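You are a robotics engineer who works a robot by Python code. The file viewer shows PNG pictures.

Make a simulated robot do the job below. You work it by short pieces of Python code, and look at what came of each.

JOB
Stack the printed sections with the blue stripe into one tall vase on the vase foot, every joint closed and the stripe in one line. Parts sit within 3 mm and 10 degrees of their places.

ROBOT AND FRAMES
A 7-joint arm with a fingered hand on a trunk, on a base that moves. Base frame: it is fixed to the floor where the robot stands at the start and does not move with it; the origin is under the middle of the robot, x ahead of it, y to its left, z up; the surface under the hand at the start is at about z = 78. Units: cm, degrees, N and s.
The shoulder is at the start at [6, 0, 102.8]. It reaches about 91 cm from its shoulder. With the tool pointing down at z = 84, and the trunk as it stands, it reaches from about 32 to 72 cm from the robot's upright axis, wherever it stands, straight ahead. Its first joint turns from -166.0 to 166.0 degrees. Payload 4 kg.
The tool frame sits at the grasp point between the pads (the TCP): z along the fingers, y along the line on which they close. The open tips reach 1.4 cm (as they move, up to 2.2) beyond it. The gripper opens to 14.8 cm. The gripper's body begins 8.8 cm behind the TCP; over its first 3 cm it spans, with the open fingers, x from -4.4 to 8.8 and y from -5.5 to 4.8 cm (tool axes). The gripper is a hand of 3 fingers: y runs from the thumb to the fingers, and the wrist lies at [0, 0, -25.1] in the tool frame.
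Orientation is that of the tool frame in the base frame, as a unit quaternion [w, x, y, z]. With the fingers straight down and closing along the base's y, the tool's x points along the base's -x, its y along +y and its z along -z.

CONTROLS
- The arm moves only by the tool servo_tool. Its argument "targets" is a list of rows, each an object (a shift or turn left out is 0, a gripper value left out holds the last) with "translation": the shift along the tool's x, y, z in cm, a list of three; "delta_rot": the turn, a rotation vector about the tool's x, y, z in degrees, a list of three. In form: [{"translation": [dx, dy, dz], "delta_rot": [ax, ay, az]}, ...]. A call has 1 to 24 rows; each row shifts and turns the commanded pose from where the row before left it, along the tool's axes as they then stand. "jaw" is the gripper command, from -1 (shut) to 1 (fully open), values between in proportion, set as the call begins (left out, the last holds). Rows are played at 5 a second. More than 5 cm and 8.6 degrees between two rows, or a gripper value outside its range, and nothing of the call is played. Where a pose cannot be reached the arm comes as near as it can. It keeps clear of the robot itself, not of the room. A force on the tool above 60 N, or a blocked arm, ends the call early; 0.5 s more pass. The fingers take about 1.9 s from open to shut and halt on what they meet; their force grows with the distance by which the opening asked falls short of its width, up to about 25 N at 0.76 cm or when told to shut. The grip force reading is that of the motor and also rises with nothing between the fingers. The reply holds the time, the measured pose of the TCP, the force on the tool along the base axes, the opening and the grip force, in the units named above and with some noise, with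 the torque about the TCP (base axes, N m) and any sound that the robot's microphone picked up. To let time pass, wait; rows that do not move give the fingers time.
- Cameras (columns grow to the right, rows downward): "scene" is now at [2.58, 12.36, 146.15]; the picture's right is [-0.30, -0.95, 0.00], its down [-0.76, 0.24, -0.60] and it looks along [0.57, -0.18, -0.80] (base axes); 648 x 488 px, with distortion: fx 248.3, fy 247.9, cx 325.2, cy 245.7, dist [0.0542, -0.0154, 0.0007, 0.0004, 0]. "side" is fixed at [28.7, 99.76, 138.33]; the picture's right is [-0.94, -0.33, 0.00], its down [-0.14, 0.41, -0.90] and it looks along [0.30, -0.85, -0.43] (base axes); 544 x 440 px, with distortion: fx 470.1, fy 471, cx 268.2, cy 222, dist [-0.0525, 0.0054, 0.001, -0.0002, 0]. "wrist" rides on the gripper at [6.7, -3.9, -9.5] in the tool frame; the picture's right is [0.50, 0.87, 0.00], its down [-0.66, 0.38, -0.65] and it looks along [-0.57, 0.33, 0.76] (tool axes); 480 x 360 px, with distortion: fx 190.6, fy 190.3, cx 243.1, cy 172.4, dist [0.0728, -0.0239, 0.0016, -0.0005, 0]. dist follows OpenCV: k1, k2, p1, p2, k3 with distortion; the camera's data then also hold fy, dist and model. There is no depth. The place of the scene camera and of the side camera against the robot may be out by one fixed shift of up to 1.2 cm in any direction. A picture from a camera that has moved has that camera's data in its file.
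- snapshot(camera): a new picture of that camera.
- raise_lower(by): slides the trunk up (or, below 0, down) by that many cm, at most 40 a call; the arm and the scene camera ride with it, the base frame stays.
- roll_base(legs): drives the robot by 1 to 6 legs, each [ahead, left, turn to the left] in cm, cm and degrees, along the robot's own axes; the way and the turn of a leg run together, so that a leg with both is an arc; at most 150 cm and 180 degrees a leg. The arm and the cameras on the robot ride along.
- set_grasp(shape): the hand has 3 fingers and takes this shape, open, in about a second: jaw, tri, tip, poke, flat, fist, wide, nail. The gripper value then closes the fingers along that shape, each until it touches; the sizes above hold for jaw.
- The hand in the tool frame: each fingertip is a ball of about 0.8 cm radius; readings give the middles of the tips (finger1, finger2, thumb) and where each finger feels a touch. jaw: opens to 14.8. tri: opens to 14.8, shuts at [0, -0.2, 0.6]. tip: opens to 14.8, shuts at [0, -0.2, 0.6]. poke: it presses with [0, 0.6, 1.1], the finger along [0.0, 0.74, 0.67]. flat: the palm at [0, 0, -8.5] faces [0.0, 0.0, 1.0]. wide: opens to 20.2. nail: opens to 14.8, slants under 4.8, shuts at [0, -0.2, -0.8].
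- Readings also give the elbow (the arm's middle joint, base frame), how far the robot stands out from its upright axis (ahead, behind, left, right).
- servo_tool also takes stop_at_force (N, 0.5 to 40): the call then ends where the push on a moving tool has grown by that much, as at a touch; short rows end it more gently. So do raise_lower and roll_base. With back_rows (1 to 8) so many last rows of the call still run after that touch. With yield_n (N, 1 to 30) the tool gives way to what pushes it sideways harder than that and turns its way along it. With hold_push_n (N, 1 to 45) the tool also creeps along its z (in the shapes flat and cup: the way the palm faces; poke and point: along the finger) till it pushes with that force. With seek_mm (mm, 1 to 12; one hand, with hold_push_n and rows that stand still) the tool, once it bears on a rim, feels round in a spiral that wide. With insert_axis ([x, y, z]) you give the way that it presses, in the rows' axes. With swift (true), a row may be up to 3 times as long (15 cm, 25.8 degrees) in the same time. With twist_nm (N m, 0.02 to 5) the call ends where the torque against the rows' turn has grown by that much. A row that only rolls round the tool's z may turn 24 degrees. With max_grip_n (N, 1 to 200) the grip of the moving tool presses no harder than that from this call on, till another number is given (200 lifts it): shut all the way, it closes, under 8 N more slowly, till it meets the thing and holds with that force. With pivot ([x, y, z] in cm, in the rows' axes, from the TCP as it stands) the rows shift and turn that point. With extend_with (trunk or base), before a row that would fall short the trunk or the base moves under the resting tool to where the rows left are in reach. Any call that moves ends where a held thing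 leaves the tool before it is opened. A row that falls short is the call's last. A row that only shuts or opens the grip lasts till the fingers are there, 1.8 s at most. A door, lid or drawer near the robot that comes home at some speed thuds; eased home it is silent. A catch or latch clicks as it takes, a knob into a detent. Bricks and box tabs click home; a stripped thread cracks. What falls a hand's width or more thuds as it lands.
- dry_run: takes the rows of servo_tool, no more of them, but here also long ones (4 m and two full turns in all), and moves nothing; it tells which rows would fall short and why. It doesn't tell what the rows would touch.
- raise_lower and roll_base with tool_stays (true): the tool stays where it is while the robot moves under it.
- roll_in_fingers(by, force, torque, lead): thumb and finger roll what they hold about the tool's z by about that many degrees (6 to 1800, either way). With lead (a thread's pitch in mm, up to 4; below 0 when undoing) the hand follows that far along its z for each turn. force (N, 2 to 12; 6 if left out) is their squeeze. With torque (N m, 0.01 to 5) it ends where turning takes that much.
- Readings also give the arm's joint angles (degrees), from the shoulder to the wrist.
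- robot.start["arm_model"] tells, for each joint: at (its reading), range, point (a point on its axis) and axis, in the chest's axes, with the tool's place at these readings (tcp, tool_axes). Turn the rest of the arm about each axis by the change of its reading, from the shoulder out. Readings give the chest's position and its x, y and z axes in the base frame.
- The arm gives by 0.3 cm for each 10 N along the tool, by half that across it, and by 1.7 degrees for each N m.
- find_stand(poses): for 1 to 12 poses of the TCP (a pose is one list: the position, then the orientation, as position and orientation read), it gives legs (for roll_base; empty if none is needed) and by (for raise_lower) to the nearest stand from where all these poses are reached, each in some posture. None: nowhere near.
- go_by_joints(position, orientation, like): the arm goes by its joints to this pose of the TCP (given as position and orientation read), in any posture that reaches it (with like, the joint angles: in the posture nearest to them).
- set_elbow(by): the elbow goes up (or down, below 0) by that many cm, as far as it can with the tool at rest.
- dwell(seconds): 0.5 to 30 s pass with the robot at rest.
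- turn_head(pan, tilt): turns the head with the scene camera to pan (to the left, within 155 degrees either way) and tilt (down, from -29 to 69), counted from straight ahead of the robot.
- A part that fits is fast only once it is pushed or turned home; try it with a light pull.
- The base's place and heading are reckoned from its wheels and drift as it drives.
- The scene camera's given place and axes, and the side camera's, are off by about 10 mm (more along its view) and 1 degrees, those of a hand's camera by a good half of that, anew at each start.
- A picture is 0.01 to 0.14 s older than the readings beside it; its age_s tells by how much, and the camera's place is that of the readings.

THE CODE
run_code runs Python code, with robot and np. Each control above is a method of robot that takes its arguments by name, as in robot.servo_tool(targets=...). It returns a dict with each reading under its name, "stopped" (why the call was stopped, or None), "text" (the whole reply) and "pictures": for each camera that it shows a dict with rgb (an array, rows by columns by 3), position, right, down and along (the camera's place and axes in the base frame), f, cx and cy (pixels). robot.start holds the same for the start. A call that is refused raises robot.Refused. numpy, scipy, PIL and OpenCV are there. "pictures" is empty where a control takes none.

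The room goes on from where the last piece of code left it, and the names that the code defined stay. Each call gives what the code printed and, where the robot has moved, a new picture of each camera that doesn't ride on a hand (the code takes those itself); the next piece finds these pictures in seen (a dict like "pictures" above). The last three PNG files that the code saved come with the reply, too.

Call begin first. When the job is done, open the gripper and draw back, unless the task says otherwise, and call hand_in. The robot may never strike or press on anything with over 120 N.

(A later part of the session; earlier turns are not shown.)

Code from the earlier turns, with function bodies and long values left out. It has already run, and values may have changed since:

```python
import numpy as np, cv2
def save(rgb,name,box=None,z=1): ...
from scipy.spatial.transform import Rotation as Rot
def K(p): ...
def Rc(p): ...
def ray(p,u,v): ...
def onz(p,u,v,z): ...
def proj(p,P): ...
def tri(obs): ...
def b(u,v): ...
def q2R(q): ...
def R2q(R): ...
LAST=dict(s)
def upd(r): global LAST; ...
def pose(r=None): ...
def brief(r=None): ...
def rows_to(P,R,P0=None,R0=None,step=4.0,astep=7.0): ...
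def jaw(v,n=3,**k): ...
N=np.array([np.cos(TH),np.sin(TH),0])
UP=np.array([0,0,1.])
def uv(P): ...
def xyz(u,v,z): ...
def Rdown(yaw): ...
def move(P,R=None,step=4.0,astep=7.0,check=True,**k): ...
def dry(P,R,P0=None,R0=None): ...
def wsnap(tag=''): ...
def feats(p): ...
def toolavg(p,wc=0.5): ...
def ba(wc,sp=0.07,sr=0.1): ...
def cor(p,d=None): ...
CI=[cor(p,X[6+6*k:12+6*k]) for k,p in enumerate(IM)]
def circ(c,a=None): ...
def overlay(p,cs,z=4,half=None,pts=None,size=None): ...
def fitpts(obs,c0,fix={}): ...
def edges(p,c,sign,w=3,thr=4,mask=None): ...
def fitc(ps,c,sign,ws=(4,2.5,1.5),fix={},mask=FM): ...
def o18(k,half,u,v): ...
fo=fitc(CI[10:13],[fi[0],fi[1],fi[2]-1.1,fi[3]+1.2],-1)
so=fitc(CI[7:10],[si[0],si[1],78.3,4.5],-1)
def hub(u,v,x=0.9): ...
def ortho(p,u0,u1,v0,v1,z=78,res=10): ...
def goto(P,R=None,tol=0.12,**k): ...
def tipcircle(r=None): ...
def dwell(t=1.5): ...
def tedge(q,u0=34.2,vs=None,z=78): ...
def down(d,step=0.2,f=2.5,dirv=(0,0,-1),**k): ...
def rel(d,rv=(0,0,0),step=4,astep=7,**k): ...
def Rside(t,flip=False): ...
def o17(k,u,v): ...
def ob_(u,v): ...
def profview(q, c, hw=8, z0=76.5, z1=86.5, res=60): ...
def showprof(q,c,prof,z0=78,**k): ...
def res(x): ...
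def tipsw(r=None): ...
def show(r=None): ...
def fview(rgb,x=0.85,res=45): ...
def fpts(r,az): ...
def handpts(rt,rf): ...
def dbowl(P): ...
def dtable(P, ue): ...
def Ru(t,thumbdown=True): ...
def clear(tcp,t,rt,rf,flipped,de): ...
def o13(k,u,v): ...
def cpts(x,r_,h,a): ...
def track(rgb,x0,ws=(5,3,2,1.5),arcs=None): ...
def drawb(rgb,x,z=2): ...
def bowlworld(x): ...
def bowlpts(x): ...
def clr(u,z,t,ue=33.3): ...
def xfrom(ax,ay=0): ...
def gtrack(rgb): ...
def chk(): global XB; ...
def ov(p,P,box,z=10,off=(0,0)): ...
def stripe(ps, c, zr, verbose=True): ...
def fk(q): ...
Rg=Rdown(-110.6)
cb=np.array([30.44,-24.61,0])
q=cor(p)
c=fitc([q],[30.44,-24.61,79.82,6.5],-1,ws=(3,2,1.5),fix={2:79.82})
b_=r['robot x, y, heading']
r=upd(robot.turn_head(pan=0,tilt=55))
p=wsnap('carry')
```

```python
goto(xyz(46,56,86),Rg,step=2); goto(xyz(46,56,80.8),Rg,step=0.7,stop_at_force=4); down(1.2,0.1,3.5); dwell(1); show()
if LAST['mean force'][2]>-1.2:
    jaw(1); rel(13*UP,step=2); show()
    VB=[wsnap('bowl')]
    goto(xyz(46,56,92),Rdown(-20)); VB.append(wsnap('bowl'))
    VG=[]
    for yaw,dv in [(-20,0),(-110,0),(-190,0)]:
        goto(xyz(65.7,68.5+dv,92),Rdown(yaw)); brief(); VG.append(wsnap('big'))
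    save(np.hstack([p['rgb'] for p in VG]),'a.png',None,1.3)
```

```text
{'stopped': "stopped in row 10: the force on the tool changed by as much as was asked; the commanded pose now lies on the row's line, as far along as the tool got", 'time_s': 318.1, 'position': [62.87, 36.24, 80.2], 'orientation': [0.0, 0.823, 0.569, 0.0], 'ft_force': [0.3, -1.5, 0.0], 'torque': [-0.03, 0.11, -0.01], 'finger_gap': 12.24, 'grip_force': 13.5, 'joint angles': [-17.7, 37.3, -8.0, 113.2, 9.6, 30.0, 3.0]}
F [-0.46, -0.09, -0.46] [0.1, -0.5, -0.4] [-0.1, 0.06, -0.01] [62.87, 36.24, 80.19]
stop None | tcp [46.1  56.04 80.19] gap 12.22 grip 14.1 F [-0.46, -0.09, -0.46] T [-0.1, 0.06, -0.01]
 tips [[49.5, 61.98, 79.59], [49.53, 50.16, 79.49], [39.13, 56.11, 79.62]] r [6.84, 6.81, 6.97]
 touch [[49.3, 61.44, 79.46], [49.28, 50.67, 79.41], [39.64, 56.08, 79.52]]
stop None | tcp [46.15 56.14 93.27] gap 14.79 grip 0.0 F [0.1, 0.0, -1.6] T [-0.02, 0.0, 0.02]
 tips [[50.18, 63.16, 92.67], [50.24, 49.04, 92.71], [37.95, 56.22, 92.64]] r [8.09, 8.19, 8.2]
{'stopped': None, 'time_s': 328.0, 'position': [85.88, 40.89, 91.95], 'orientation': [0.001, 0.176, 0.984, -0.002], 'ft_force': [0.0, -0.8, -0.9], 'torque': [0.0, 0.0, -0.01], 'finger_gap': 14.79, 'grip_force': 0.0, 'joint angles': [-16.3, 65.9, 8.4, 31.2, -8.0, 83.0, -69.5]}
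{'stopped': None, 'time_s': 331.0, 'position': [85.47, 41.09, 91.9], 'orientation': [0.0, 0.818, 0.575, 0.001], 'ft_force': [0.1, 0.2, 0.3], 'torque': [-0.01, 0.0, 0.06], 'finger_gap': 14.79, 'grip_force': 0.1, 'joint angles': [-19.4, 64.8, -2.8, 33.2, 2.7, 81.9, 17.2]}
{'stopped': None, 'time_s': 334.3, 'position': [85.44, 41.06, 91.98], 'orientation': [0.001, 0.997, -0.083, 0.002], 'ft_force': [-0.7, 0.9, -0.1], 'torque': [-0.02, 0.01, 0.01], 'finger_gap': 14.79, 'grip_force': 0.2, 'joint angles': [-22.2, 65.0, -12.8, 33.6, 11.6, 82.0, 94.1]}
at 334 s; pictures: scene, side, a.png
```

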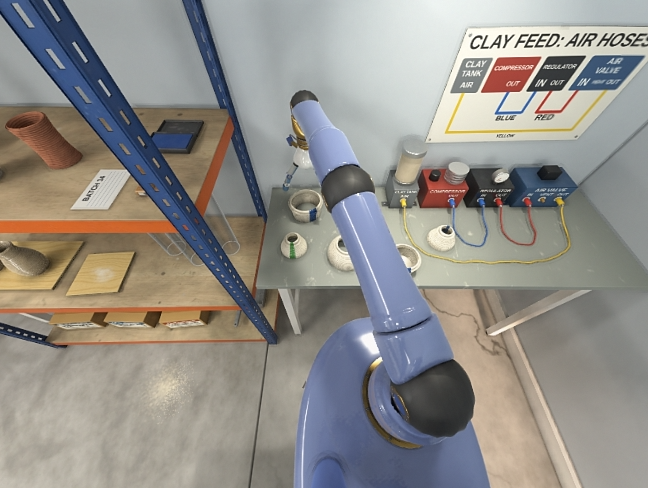

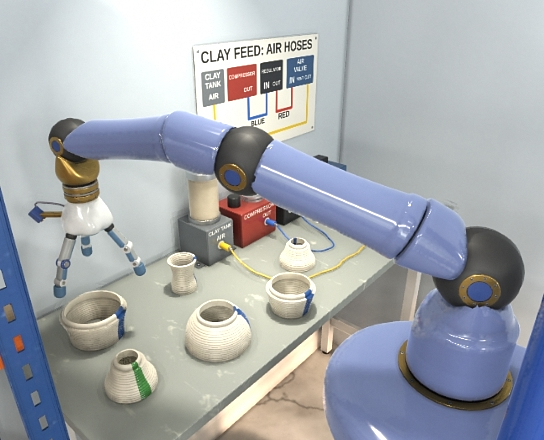

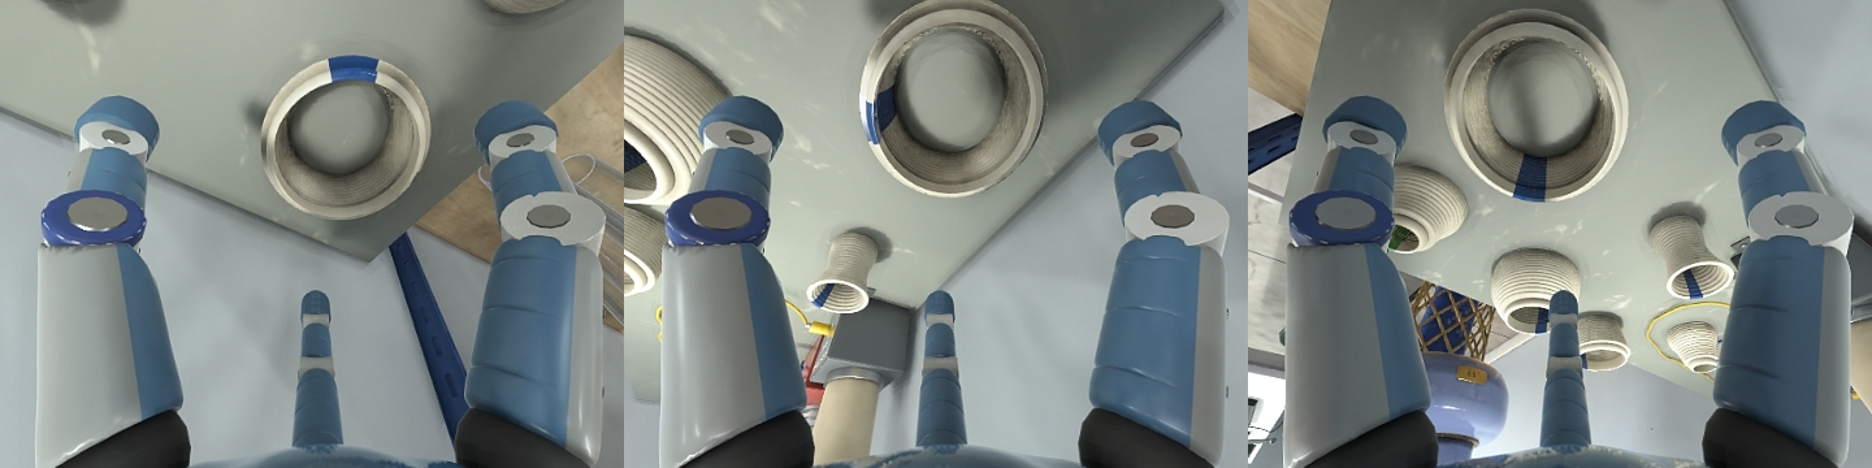

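```python
Q=[cor(p) for p in VG]
ob=[o13(0,u,v) for u,v in [(262,138),(431,138),(346,57),(346,218)]]+[o13(1,u,v) for u,v in [(861,100),(1046,100),(953,195)]]+[o13(2,u,v) for u,v in [(1445,105),(1629,105),(1537,10),(1537,202)]]
c,e=fitpts(ob,[*xyz(65.7,71.5,83.5),6.4]);print(uv(c[:3]),c[3],e)
go=fitc(Q,c,-1,ws=(3,2,1.5)); print(uv(go[:3]))
gb=fitc(Q,[go[0],go[1],78.1,4.7],0,ws=(3,2,1.5),fix={2:78.1}); print(uv(gb[:3]))
gi=fitc(Q,[go[0],go[1],go[2]+.5,5.25],1,ws=(3,2,1.5)); print(uv(gi[:3]))
stripe(Q,go,[(go[2]+1,5.55),(go[2],6.15)])
save(np.hstack([overlay(q,[go,gb,gi],size=600) for q in Q]),'a.png')
dry([go[0],go[1],83],Rdown(-30)); dry([go[0],go[1],92],Rdown(-30))
```

```text
[65.42 70.7  83.69] 6.169801993057946 0.05342338319858442
[86.1  43.15 83.61  6.26] 0.033 218
[65.42 70.69 83.61]
[86.12 43.1  78.1   4.86] 0.073 198
[65.45 70.64 78.1 ]
[86.08 43.14 84.6   5.21] 0.026 209
[65.39 70.67 84.6 ]
stripe [(189.8, 27.0), (189.5, 27.5), (188.2, 27.0), (189.0, 26.5), (188.8, 25.0)]
every row is in reach
fingertips at the last pose, as now bent (base frame): [[82.1, 50.1, 82.4], [94.4, 43.0, 82.4], [82.1, 35.9, 82.4]]
every row is in reach
fingertips at the last pose, as now bent (base frame): [[82.1, 50.1, 91.4], [94.4, 43.0, 91.4], [82.1, 35.9, 91.4]]
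at 334 s; pictures: scene, side, a.png
```

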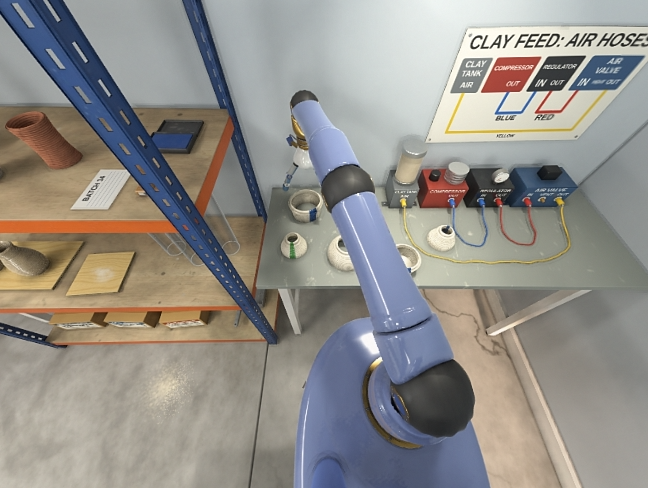

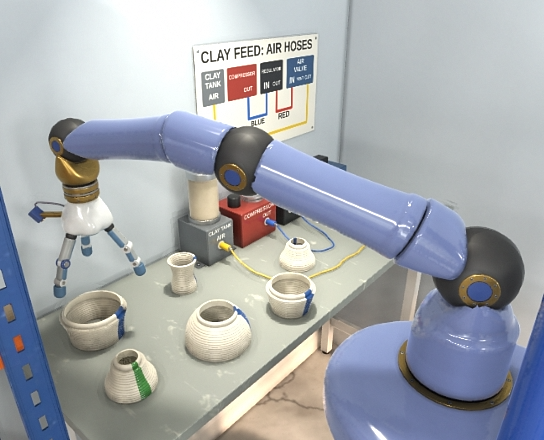

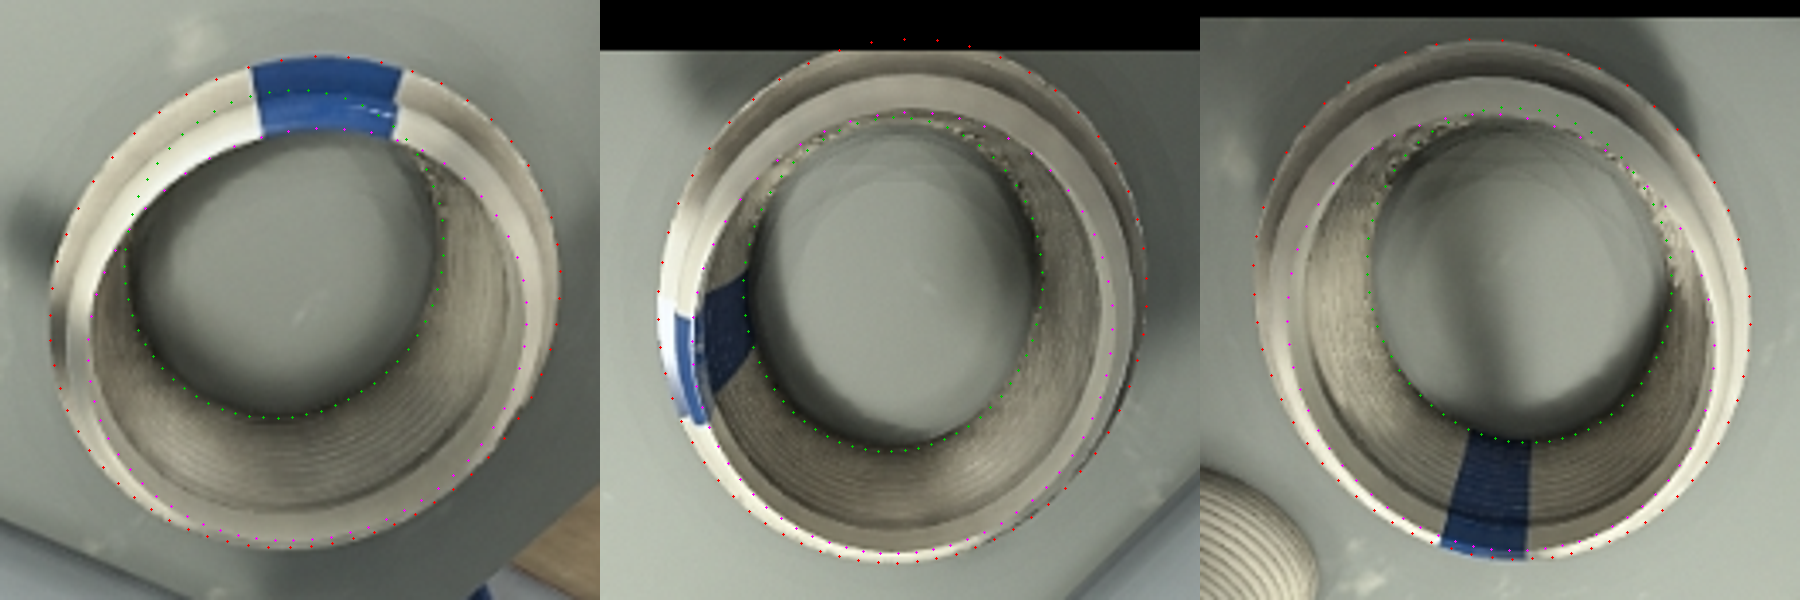

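```python
VN=[];VF=[];VS=[]
move(xyz(62,62,96),Rdown(-170),check=False)
for yaw,u,v in [(-170,63,49.5),(-80,63,49.5),(10,63,49.5)]:
    goto(xyz(u,v,95),Rdown(yaw)); VN.append(wsnap('neck'))
brief()
for yaw in [30,-51,-140]:
    goto(xyz(41.4,38.2,91),Rdown(yaw)); VF.append(wsnap('foot')); brief()
save(np.hstack([p['rgb'] for p in VN]),'a.png',None,1.3);save(np.hstack([p['rgb'] for p in VF]),'b.png',None,1.3)
```

```text
{'stopped': None, 'time_s': 342.7, 'position': [76.56, 24.26, 95.05], 'orientation': [0.0, -0.092, 0.996, 0.0], 'ft_force': [-0.6, -0.1, 0.0], 'torque': [0.01, 0.0, 0.0], 'finger_gap': 14.79, 'grip_force': 0.1, 'joint angles': [10.3, 48.3, 23.3, 62.9, -18.2, 72.1, -109.7]}
{'stopped': None, 'time_s': 345.0, 'position': [52.16, 21.18, 91.0], 'orientation': [0.002, -0.256, 0.967, 0.0], 'ft_force': [0.6, 0.3, -0.3], 'torque': [0.02, 0.01, -0.03], 'finger_gap': 14.79, 'grip_force': 0.0, 'joint angles': [40.6, 20.3, 29.7, 119.9, -14.4, 43.1, -142.2]}
{'stopped': None, 'time_s': 348.2, 'position': [52.04, 21.25, 91.1], 'orientation': [-0.001, 0.429, 0.903, 0.0], 'ft_force': [0.4, -0.5, 0.4], 'torque': [-0.03, 0.01, 0.0], 'finger_gap': 14.79, 'grip_force': 0.1, 'joint angles': [25.9, 18.5, 12.8, 120.1, -6.2, 42.1, -68.9]}
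{'stopped': None, 'time_s': 351.2, 'position': [52.28, 21.09, 90.84], 'orientation': [-0.002, 0.941, 0.34, -0.003], 'ft_force': [0.3, 0.0, 0.0], 'torque': [-0.01, -0.02, -0.04], 'finger_gap': 14.79, 'grip_force': 0.0, 'joint angles': [10.1, 18.8, -5.4, 119.6, 2.3, 42.0, 12.9]}
at 351 s; pictures: scene, side, a.png, b.png
```

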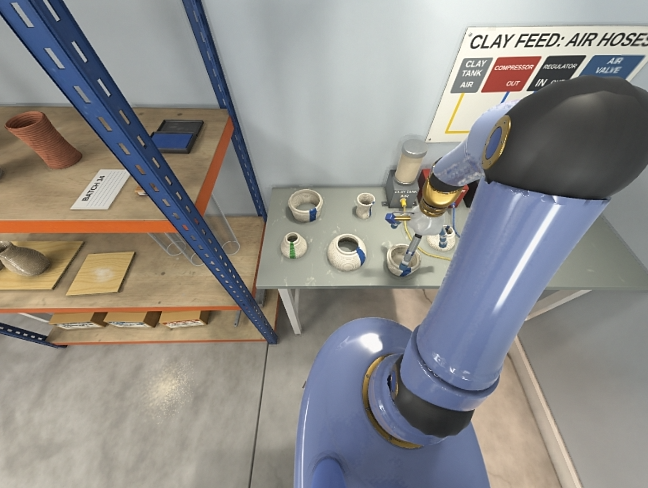

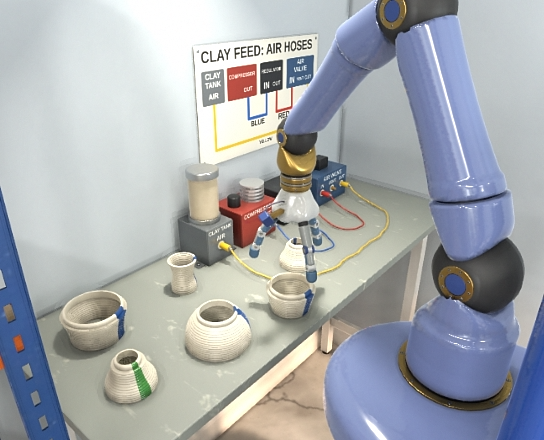

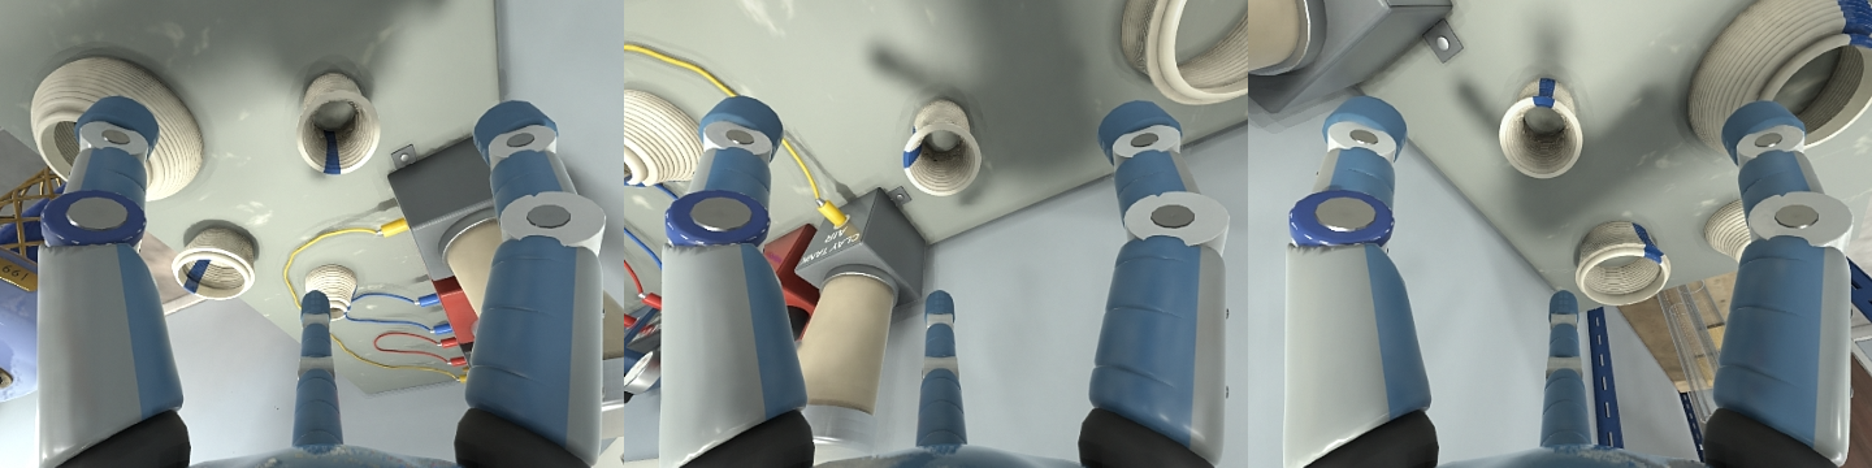

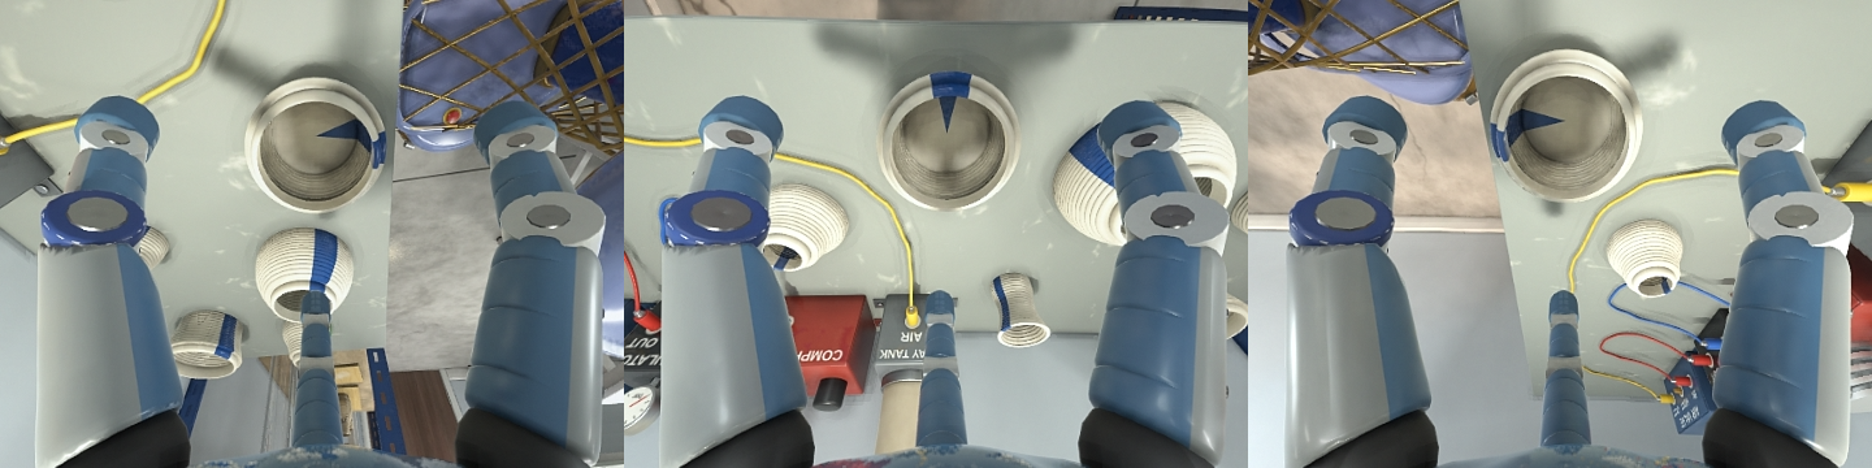

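```python
Q=[cor(p) for p in VF]
print(tri([o13(0,317,135),o13(1,947,133),o13(2,1565,121)]))
fo2=fitc(Q,[52.3,21.6,82.97,5.27],-1); fi2=fitc(Q,[fo2[0],fo2[1],82.9,4.11],1,ws=(2,1.5))
for q in Q: fitc([q],fo2,-1,ws=(2,1.5),fix={2:fo2[2],3:fo2[3]})
stripe(Q,fo2,[(84.0,4.35),(83.0,5.0)])
i1=np.hstack([overlay(q,[fo2,fi2],size=450) for q in Q])
QF=Q
Q=[cor(p) for p in VN]
ob=[o13(0,u,v) for u,v in [(297,133),(380,133),(338,173),(338,95)]]+[o13(1,u,v) for u,v in [(903,158),(981,158),(942,194),(942,122)]]+[o13(2,u,v) for u,v in [(1499,137),(1583,137),(1541,178),(1541,97)]]
c,e=fitpts(ob,[*xyz(64.5,48.5,86),3]);print(uv(c[:3]),c[3],e)
no=fitc(Q,c,-1,ws=(2,1.5)); print(uv(no[:3]))
stripe(Q,no,[(no[2]+.1,no[3]-.3)])
i2=np.hstack([overlay(q,[no,[no[0],no[1],78.1,2.75],[no[0],no[1],78.1,2.2]],size=450) for q in Q])
save(np.vstack([i1,i2]),'a.png')
pr=[(2.75,0),(no[3],no[2]-78)]
save(np.hstack([showprof(QF[1],no,pr,hw=6,z0=78,z1=90,res=50),showprof(cor(VG[1]),no,pr,hw=6,z0=78,z1=90,res=50)]),'b.png')
```

```text
(array([52.5 , 21.76, 78.84]), [0.17, 0.1, 0.11])
[52.57 21.73 83.06  5.26] 0.04 209
[52.59 21.72 82.86  4.13] 0.05 210
[52.52 21.74 83.06  5.26] 0.02 76
[52.59 21.78 83.06  5.26] 0.022 65
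[52.62 21.69 83.06  5.26] 0.014 68
stripe [(160.0, 26.5), (159.2, 27.0), (159.0, 27.5), (159.0, 27.5), (160.0, 27.5), (160.5, 27.5)]
[64.58 48.86 85.58] 3.173116827602445 0.019089642691654474
[77.62 22.98 85.58  3.19] 0.022 220
[64.57 48.82 85.58]
stripe [(214.8, 27.0), (214.0, 26.5), (214.0, 26.5)]
at 351 s; pictures: a.png, b.png
```

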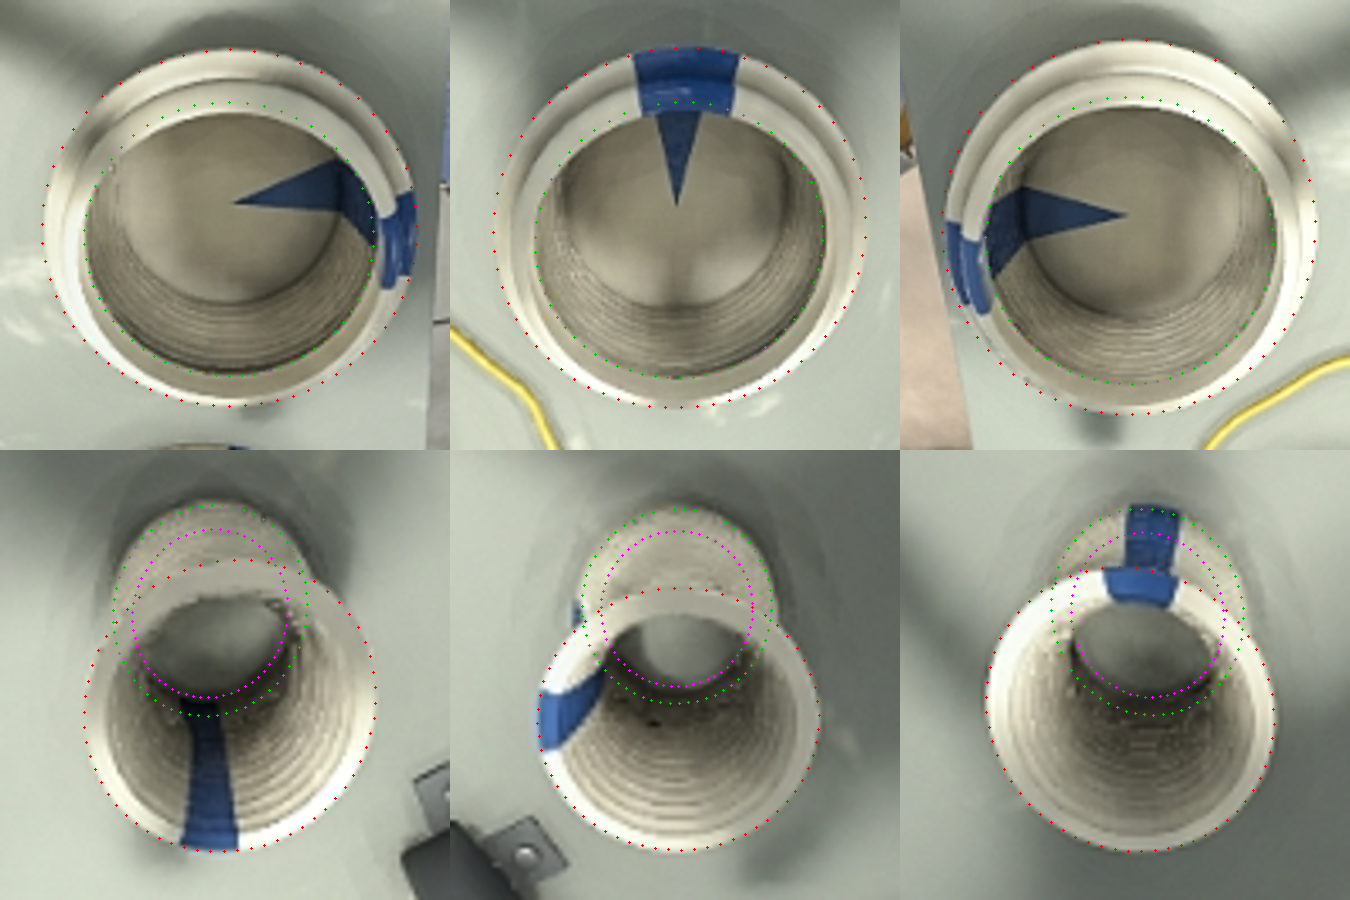

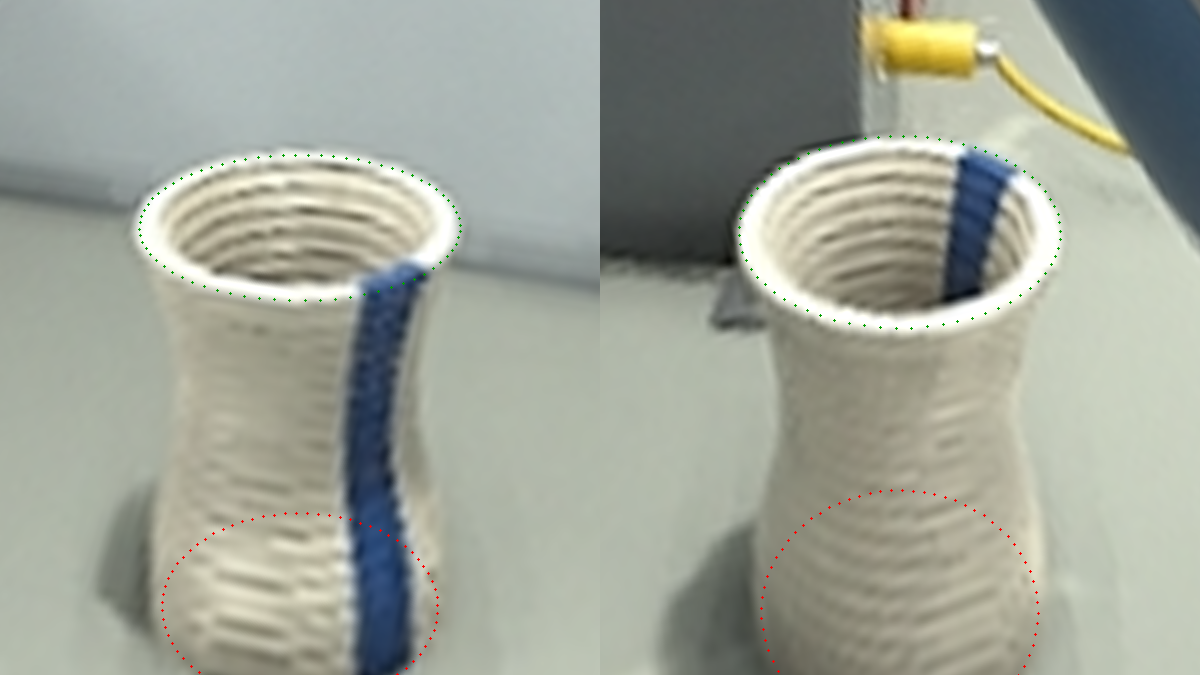

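```python
FOOT=np.array([52.58,21.73,0]); FAZ=159.5
move(xyz(46,45,96),Rdown(-100),check=False)
cg=np.array([86.1,43.14,0]); Rg=Rdown(-21)
move(cg+[-3,-2,93],Rg,check=False); goto(cg+[0,0,90],Rg); show()
goto(cg+[0,0,83.4],Rg,step=0.6,stop_at_force=3); show(); brief()
p=wsnap('big pre'); q=cor(p); c=fitc([q],gi,1,ws=(3,2,1.5),fix={2:gi[2]}); print(c[:2]-pose()[0][:2])
save(p['rgb'],'a.png',None,2)
```

```text
stop None | tcp [65.43 70.71 90.02] gap 14.79 grip 0.0 F [0.2, -0.4, -0.3] T [0.01, 0.01, 0.0]
 tips [[58.47, 74.84, 89.4], [72.59, 74.7, 89.45], [65.23, 62.52, 89.41]] r [8.09, 8.19, 8.2]
stop None | tcp [65.54 70.69 83.36] gap 14.79 grip 0.1 F [-0.2, 0.6, 0.1] T [0.01, -0.02, 0.02]
 tips [[58.53, 74.72, 82.66], [72.65, 74.78, 82.88], [65.46, 62.49, 82.75]] r [8.09, 8.19, 8.2]
{'stopped': None, 'time_s': 359.3, 'position': [86.22, 43.11, 83.36], 'orientation': [0.005, 0.179, 0.984, -0.001], 'ft_force': [-0.2, 0.6, 0.1], 'torque': [0.01, -0.02, 0.02], 'finger_gap': 14.79, 'grip_force': 0.1, 'joint angles': [-14.9, 72.5, 19.4, 34.6, -19.3, 74.3, -63.6]}
[85.87 43.2  84.6   5.19] 0.013 59
[-0.34541415  0.0920786 ]
at 359 s; pictures: scene, side, a.png
```

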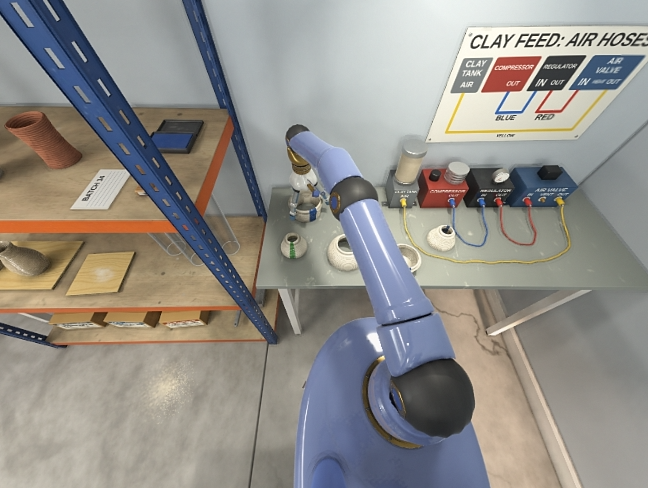

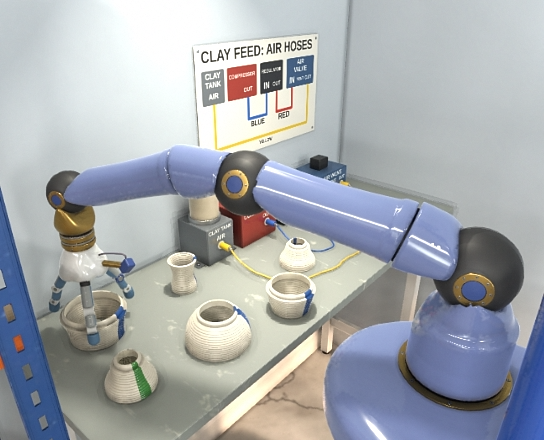

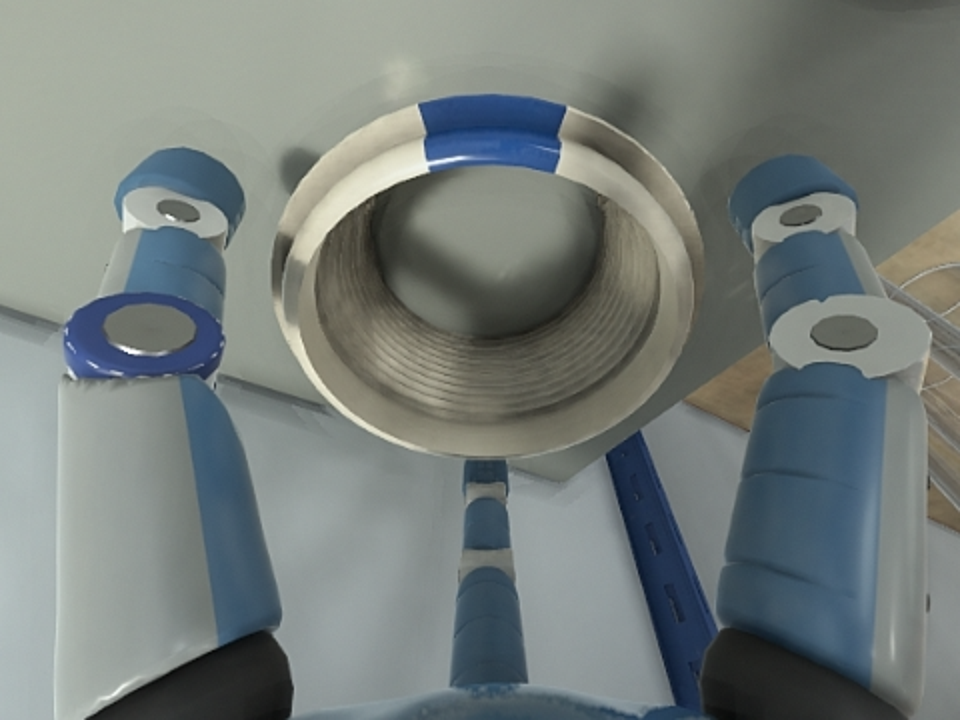

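```python
jaw(-1,max_grip_n=14); show(); tc=tipcircle(); print(tc); PG,RG=pose(); pg0=wsnap('big closed')
rel(1.5*UP,step=0.4); dwell(1); show(); print(tipcircle())
rel(10*UP-3*N,step=2)
Rpl=Rot.from_euler('z',FAZ-189,degrees=True).as_matrix()@RG
move(FOOT+[0,0,95],Rpl,step=2.5,astep=5,check=False)
def meantips(n=4):
    return np.mean([np.r_[tipcircle(upd(robot.dwell(seconds=0.5)))[0],0] for i in range(n)],0)[:3]
goto(FOOT+[0,0,91.5],Rpl,step=1); show(); print(tipcircle()); brief()
p=wsnap('big over'); save(np.hstack([pg0['rgb'],p['rgb']]),'a.png',None,2)
```

```text
stop None | tcp [65.53 70.69 83.35] gap 11.98 grip 14.2 F [-0.1, 0.06, 0.18] T [-0.08, 0.05, -0.01]
 tips [[59.81, 74.09, 82.7], [71.13, 73.96, 82.69], [65.42, 63.78, 82.86]] r [6.66, 6.48, 6.9]
 touch [[60.2, 73.89, 83.41], [70.93, 73.67, 83.34], [65.51, 64.31, 83.54]]
(array([ 0.11, -0.22,  0.6 ]), 6.68)
F [-0.22, -0.13, -2.33] [-0.7, 0.4, -2.6] [-0.01, 0.01, -0.02] [86.22, 43.27, 85.02]
stop None | tcp [65.48 70.84 85.02] gap 11.88 grip 13.9 F [-0.22, -0.13, -2.33] T [-0.01, 0.01, -0.02]
 tips [[59.85, 74.15, 84.35], [71.12, 74.03, 84.48], [65.39, 63.94, 84.51]] r [6.54, 6.47, 6.9]
 touch [[60.14, 74.03, 85.05], [70.89, 73.87, 85.0], [65.41, 64.42, 85.13]]
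(array([ 0.05, -0.26,  0.57]), 6.64)
stop None | tcp [41.43 38.93 91.46] gap 11.79 grip 14.2 F [0.2, -1.4, -1.6] T [-0.02, 0.01, 0.0]
 tips [[38.04, 44.52, 90.76], [47.81, 38.8, 90.93], [37.92, 32.83, 90.85]] r [6.55, 6.37, 7.04]
 touch [[38.31, 44.32, 91.54], [47.6, 38.73, 91.49], [38.16, 33.33, 91.73]]
(array([ 0.1 , -0.39,  0.61]), 6.66)
{'stopped': None, 'time_s': 370.1, 'position': [52.48, 21.86, 91.46], 'orientation': [0.002, 0.429, 0.903, -0.002], 'ft_force': [0.2, -1.4, -1.6], 'torque': [-0.02, 0.01, 0.0], 'finger_gap': 11.79, 'grip_force': 14.2, 'joint angles': [23.9, 17.8, 11.8, 120.0, -5.7, 42.4, -68.3]}
at 370 s; pictures: scene, side, a.png
```

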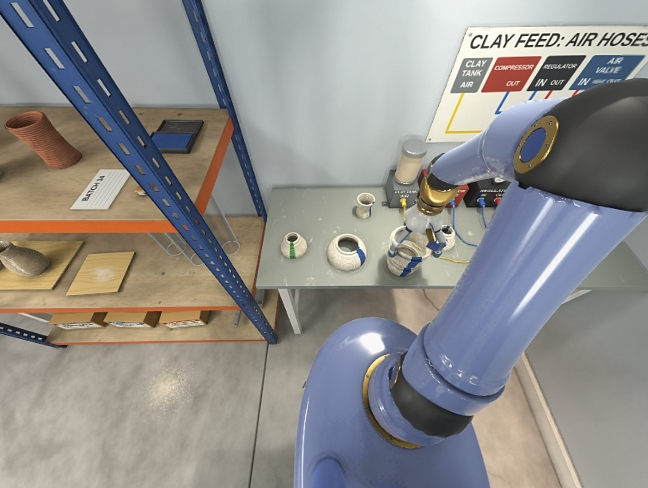

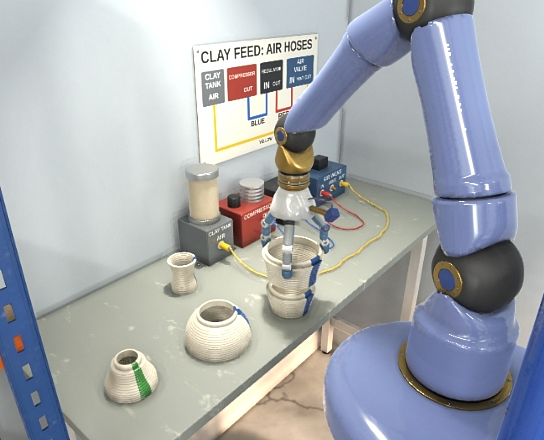

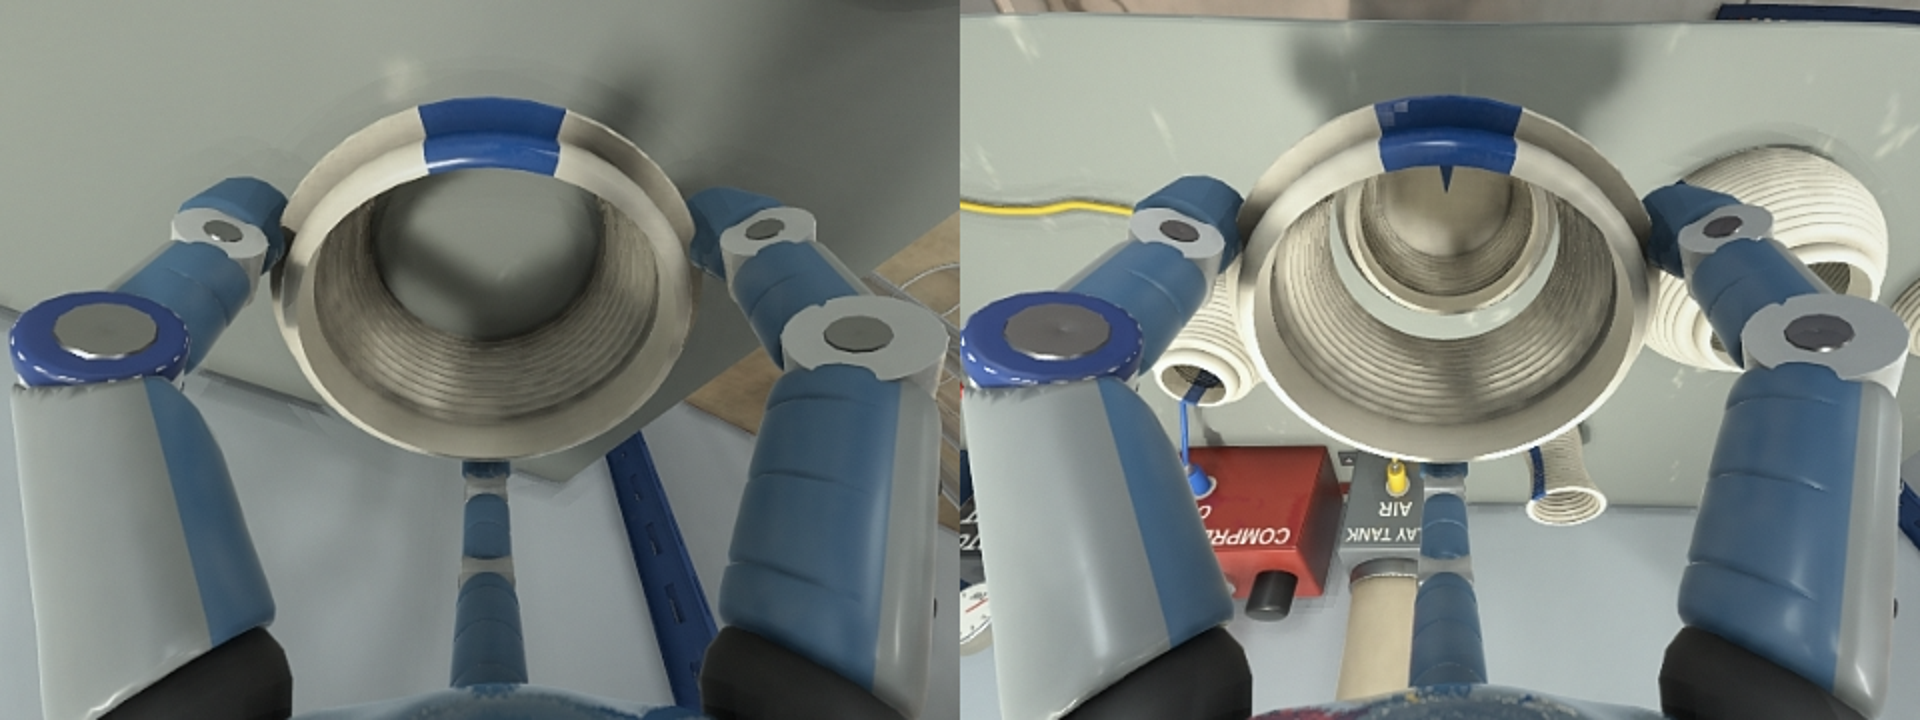

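```python
off=meantips(); print(off)
def fitarc(q,c,arc,sign=0,ws=(3,2,1.5),freer=False):
    c=np.array(c,float)
    for w_ in ws:
        obs=edges(q,c,sign,w_,thr=3); keep=[]
        camaz=np.arctan2(q['position'][1]-c[1],q['position'][0]-c[0])
        for o in obs:
            X_=onz(*o,c[2]); a=np.degrees((np.arctan2(X_[1]-c[1],X_[0]-c[0])-camaz+np.pi)%(2*np.pi)-np.pi)
            if arc[0]<=abs(a)<=arc[1]: keep.append(o)
        c,e=fitpts(keep,c,{2:c[2]} if freer else {2:c[2],3:c[3]})
    print('  arc',c.round(2),round(e,3),len(keep)); return c
tgt=FOOT-Rpl@np.array([off[0],off[1],0]); tgt[2]=90.2
P,R=pose(); rel(tgt-P,step=0.5); show()
p=wsnap('big over'); q=cor(p); P,R=pose(); zb=78.05+P[2]-PG[2]; cen=P+R@np.array([off[0],off[1],0]); print('by tips',cen.round(2),zb)
c1=fitarc(q,[cen[0],cen[1],zb,4.8],(75,180),freer=True)
c2=fitarc(q,[FOOT[0],FOOT[1],82.86,4.13],(75,180),freer=True)
c3=fitarc(cor(pg0),[*(PG+RG@np.array([tc[0][0],tc[0][1],0]))[:2],78.05,4.8],(75,180),freer=True); print(PG+RG@np.array([tc[0][0],tc[0][1],0]))
save(overlay(q,[c1,c2],size=900,half=110),'a.png')
```

```text
[ 0.1  -0.39  0.61]
stop None | tcp [41.95 39.03 90.2 ] gap 11.79 grip 13.9 F [-0.1, -0.3, -2.2] T [0.01, 0.01, -0.03]
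 tips [[38.55, 44.61, 89.5], [48.33, 38.92, 89.69], [38.45, 32.92, 89.59]] r [6.55, 6.37, 7.04]
 touch [[38.82, 44.41, 90.25], [48.17, 38.88, 90.25], [38.63, 33.54, 90.44]]
by tips [52.63 21.6  90.2 ] 84.9
  arc [52.83 21.73 84.9   4.72] 0.023 52
  arc [52.56 21.74 82.86  4.17] 0.016 52
  arc [86.2  43.13 78.05  4.78] 0.033 38
[86.02885514 42.94360776 83.34960143]
at 373 s; pictures: scene, side, a.png
```

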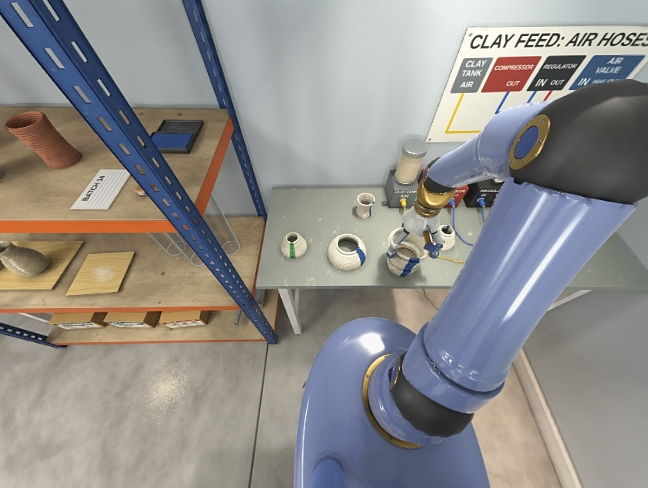

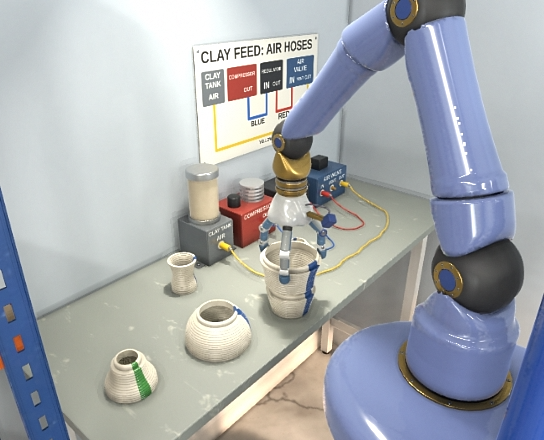

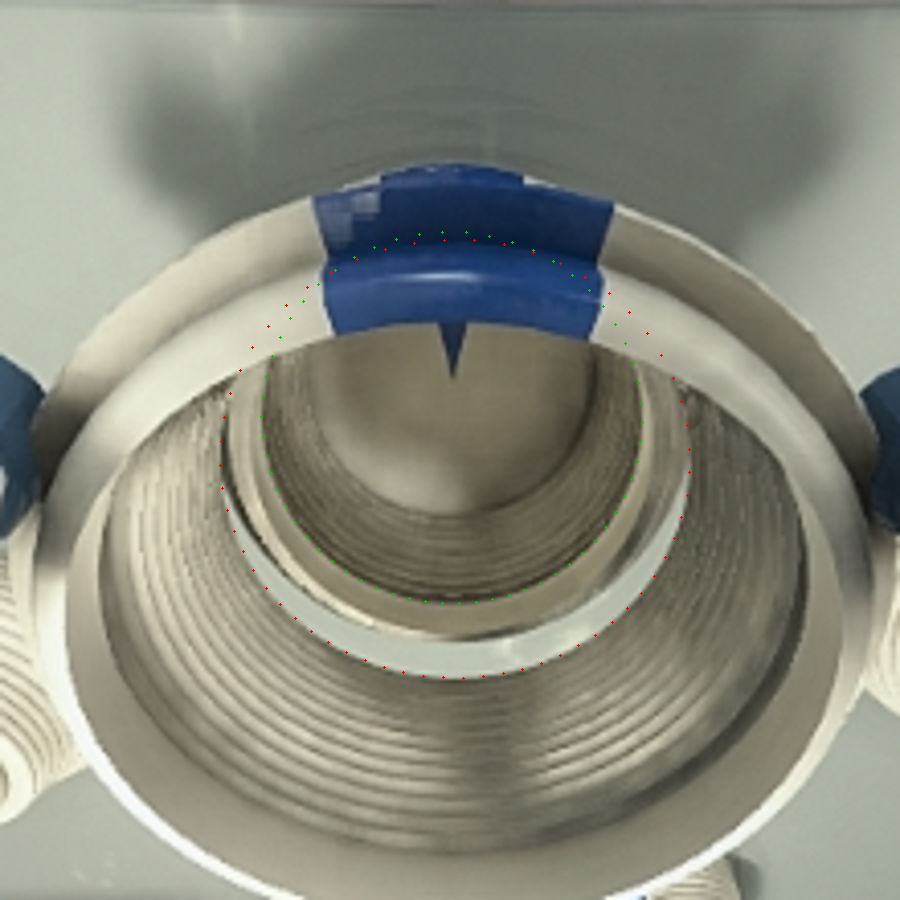

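```python
rel([-0.2,0.02,0]); show()
down(2.4,0.12,5); dwell(1); show()
p=wsnap('big on'); save(p['rgb'],'a.png',None,2)
```

```text
stop None | tcp [41.8  38.97 90.27] gap 11.79 grip 14.2 F [0.4, -0.1, -2.4] T [-0.02, -0.01, 0.03]
 tips [[38.36, 44.62, 89.64], [48.18, 38.84, 89.76], [38.29, 32.87, 89.66]] r [6.62, 6.37, 7.04]
 touch [[38.66, 44.39, 90.4], [47.94, 38.7, 90.36], [38.61, 33.25, 90.46]]
{'stopped': "stopped in row 19: the force on the tool changed by as much as was asked; the commanded pose now lies on the row's line, as far along as the tool got", 'time_s': 378.1, 'position': [52.77, 21.73, 88.59], 'orientation': [0.002, 0.429, 0.903, -0.003], 'ft_force': [0.0, -0.1, -0.2], 'torque': [-0.05, 0.03, -0.01], 'finger_gap': 11.72, 'grip_force': 13.8, 'joint angles': [24.4, 22.0, 12.8, 120.9, -8.4, 37.7, -65.7]}
F [0.09, 0.03, -0.63] [0.1, -0.4, -0.3] [0.0, 0.06, -0.02] [52.77, 21.73, 88.59]
stop None | tcp [41.75 38.91 88.59] gap 11.72 grip 14.2 F [0.09, 0.03, -0.63] T [0.0, 0.06, -0.02]
 tips [[38.46, 44.55, 87.92], [48.13, 38.8, 88.06], [38.25, 32.8, 87.98]] r [6.54, 6.37, 7.04]
 touch [[38.54, 44.14, 88.69], [47.86, 38.8, 88.62], [38.52, 33.23, 88.81]]
at 379 s; pictures: scene, side, a.png
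```

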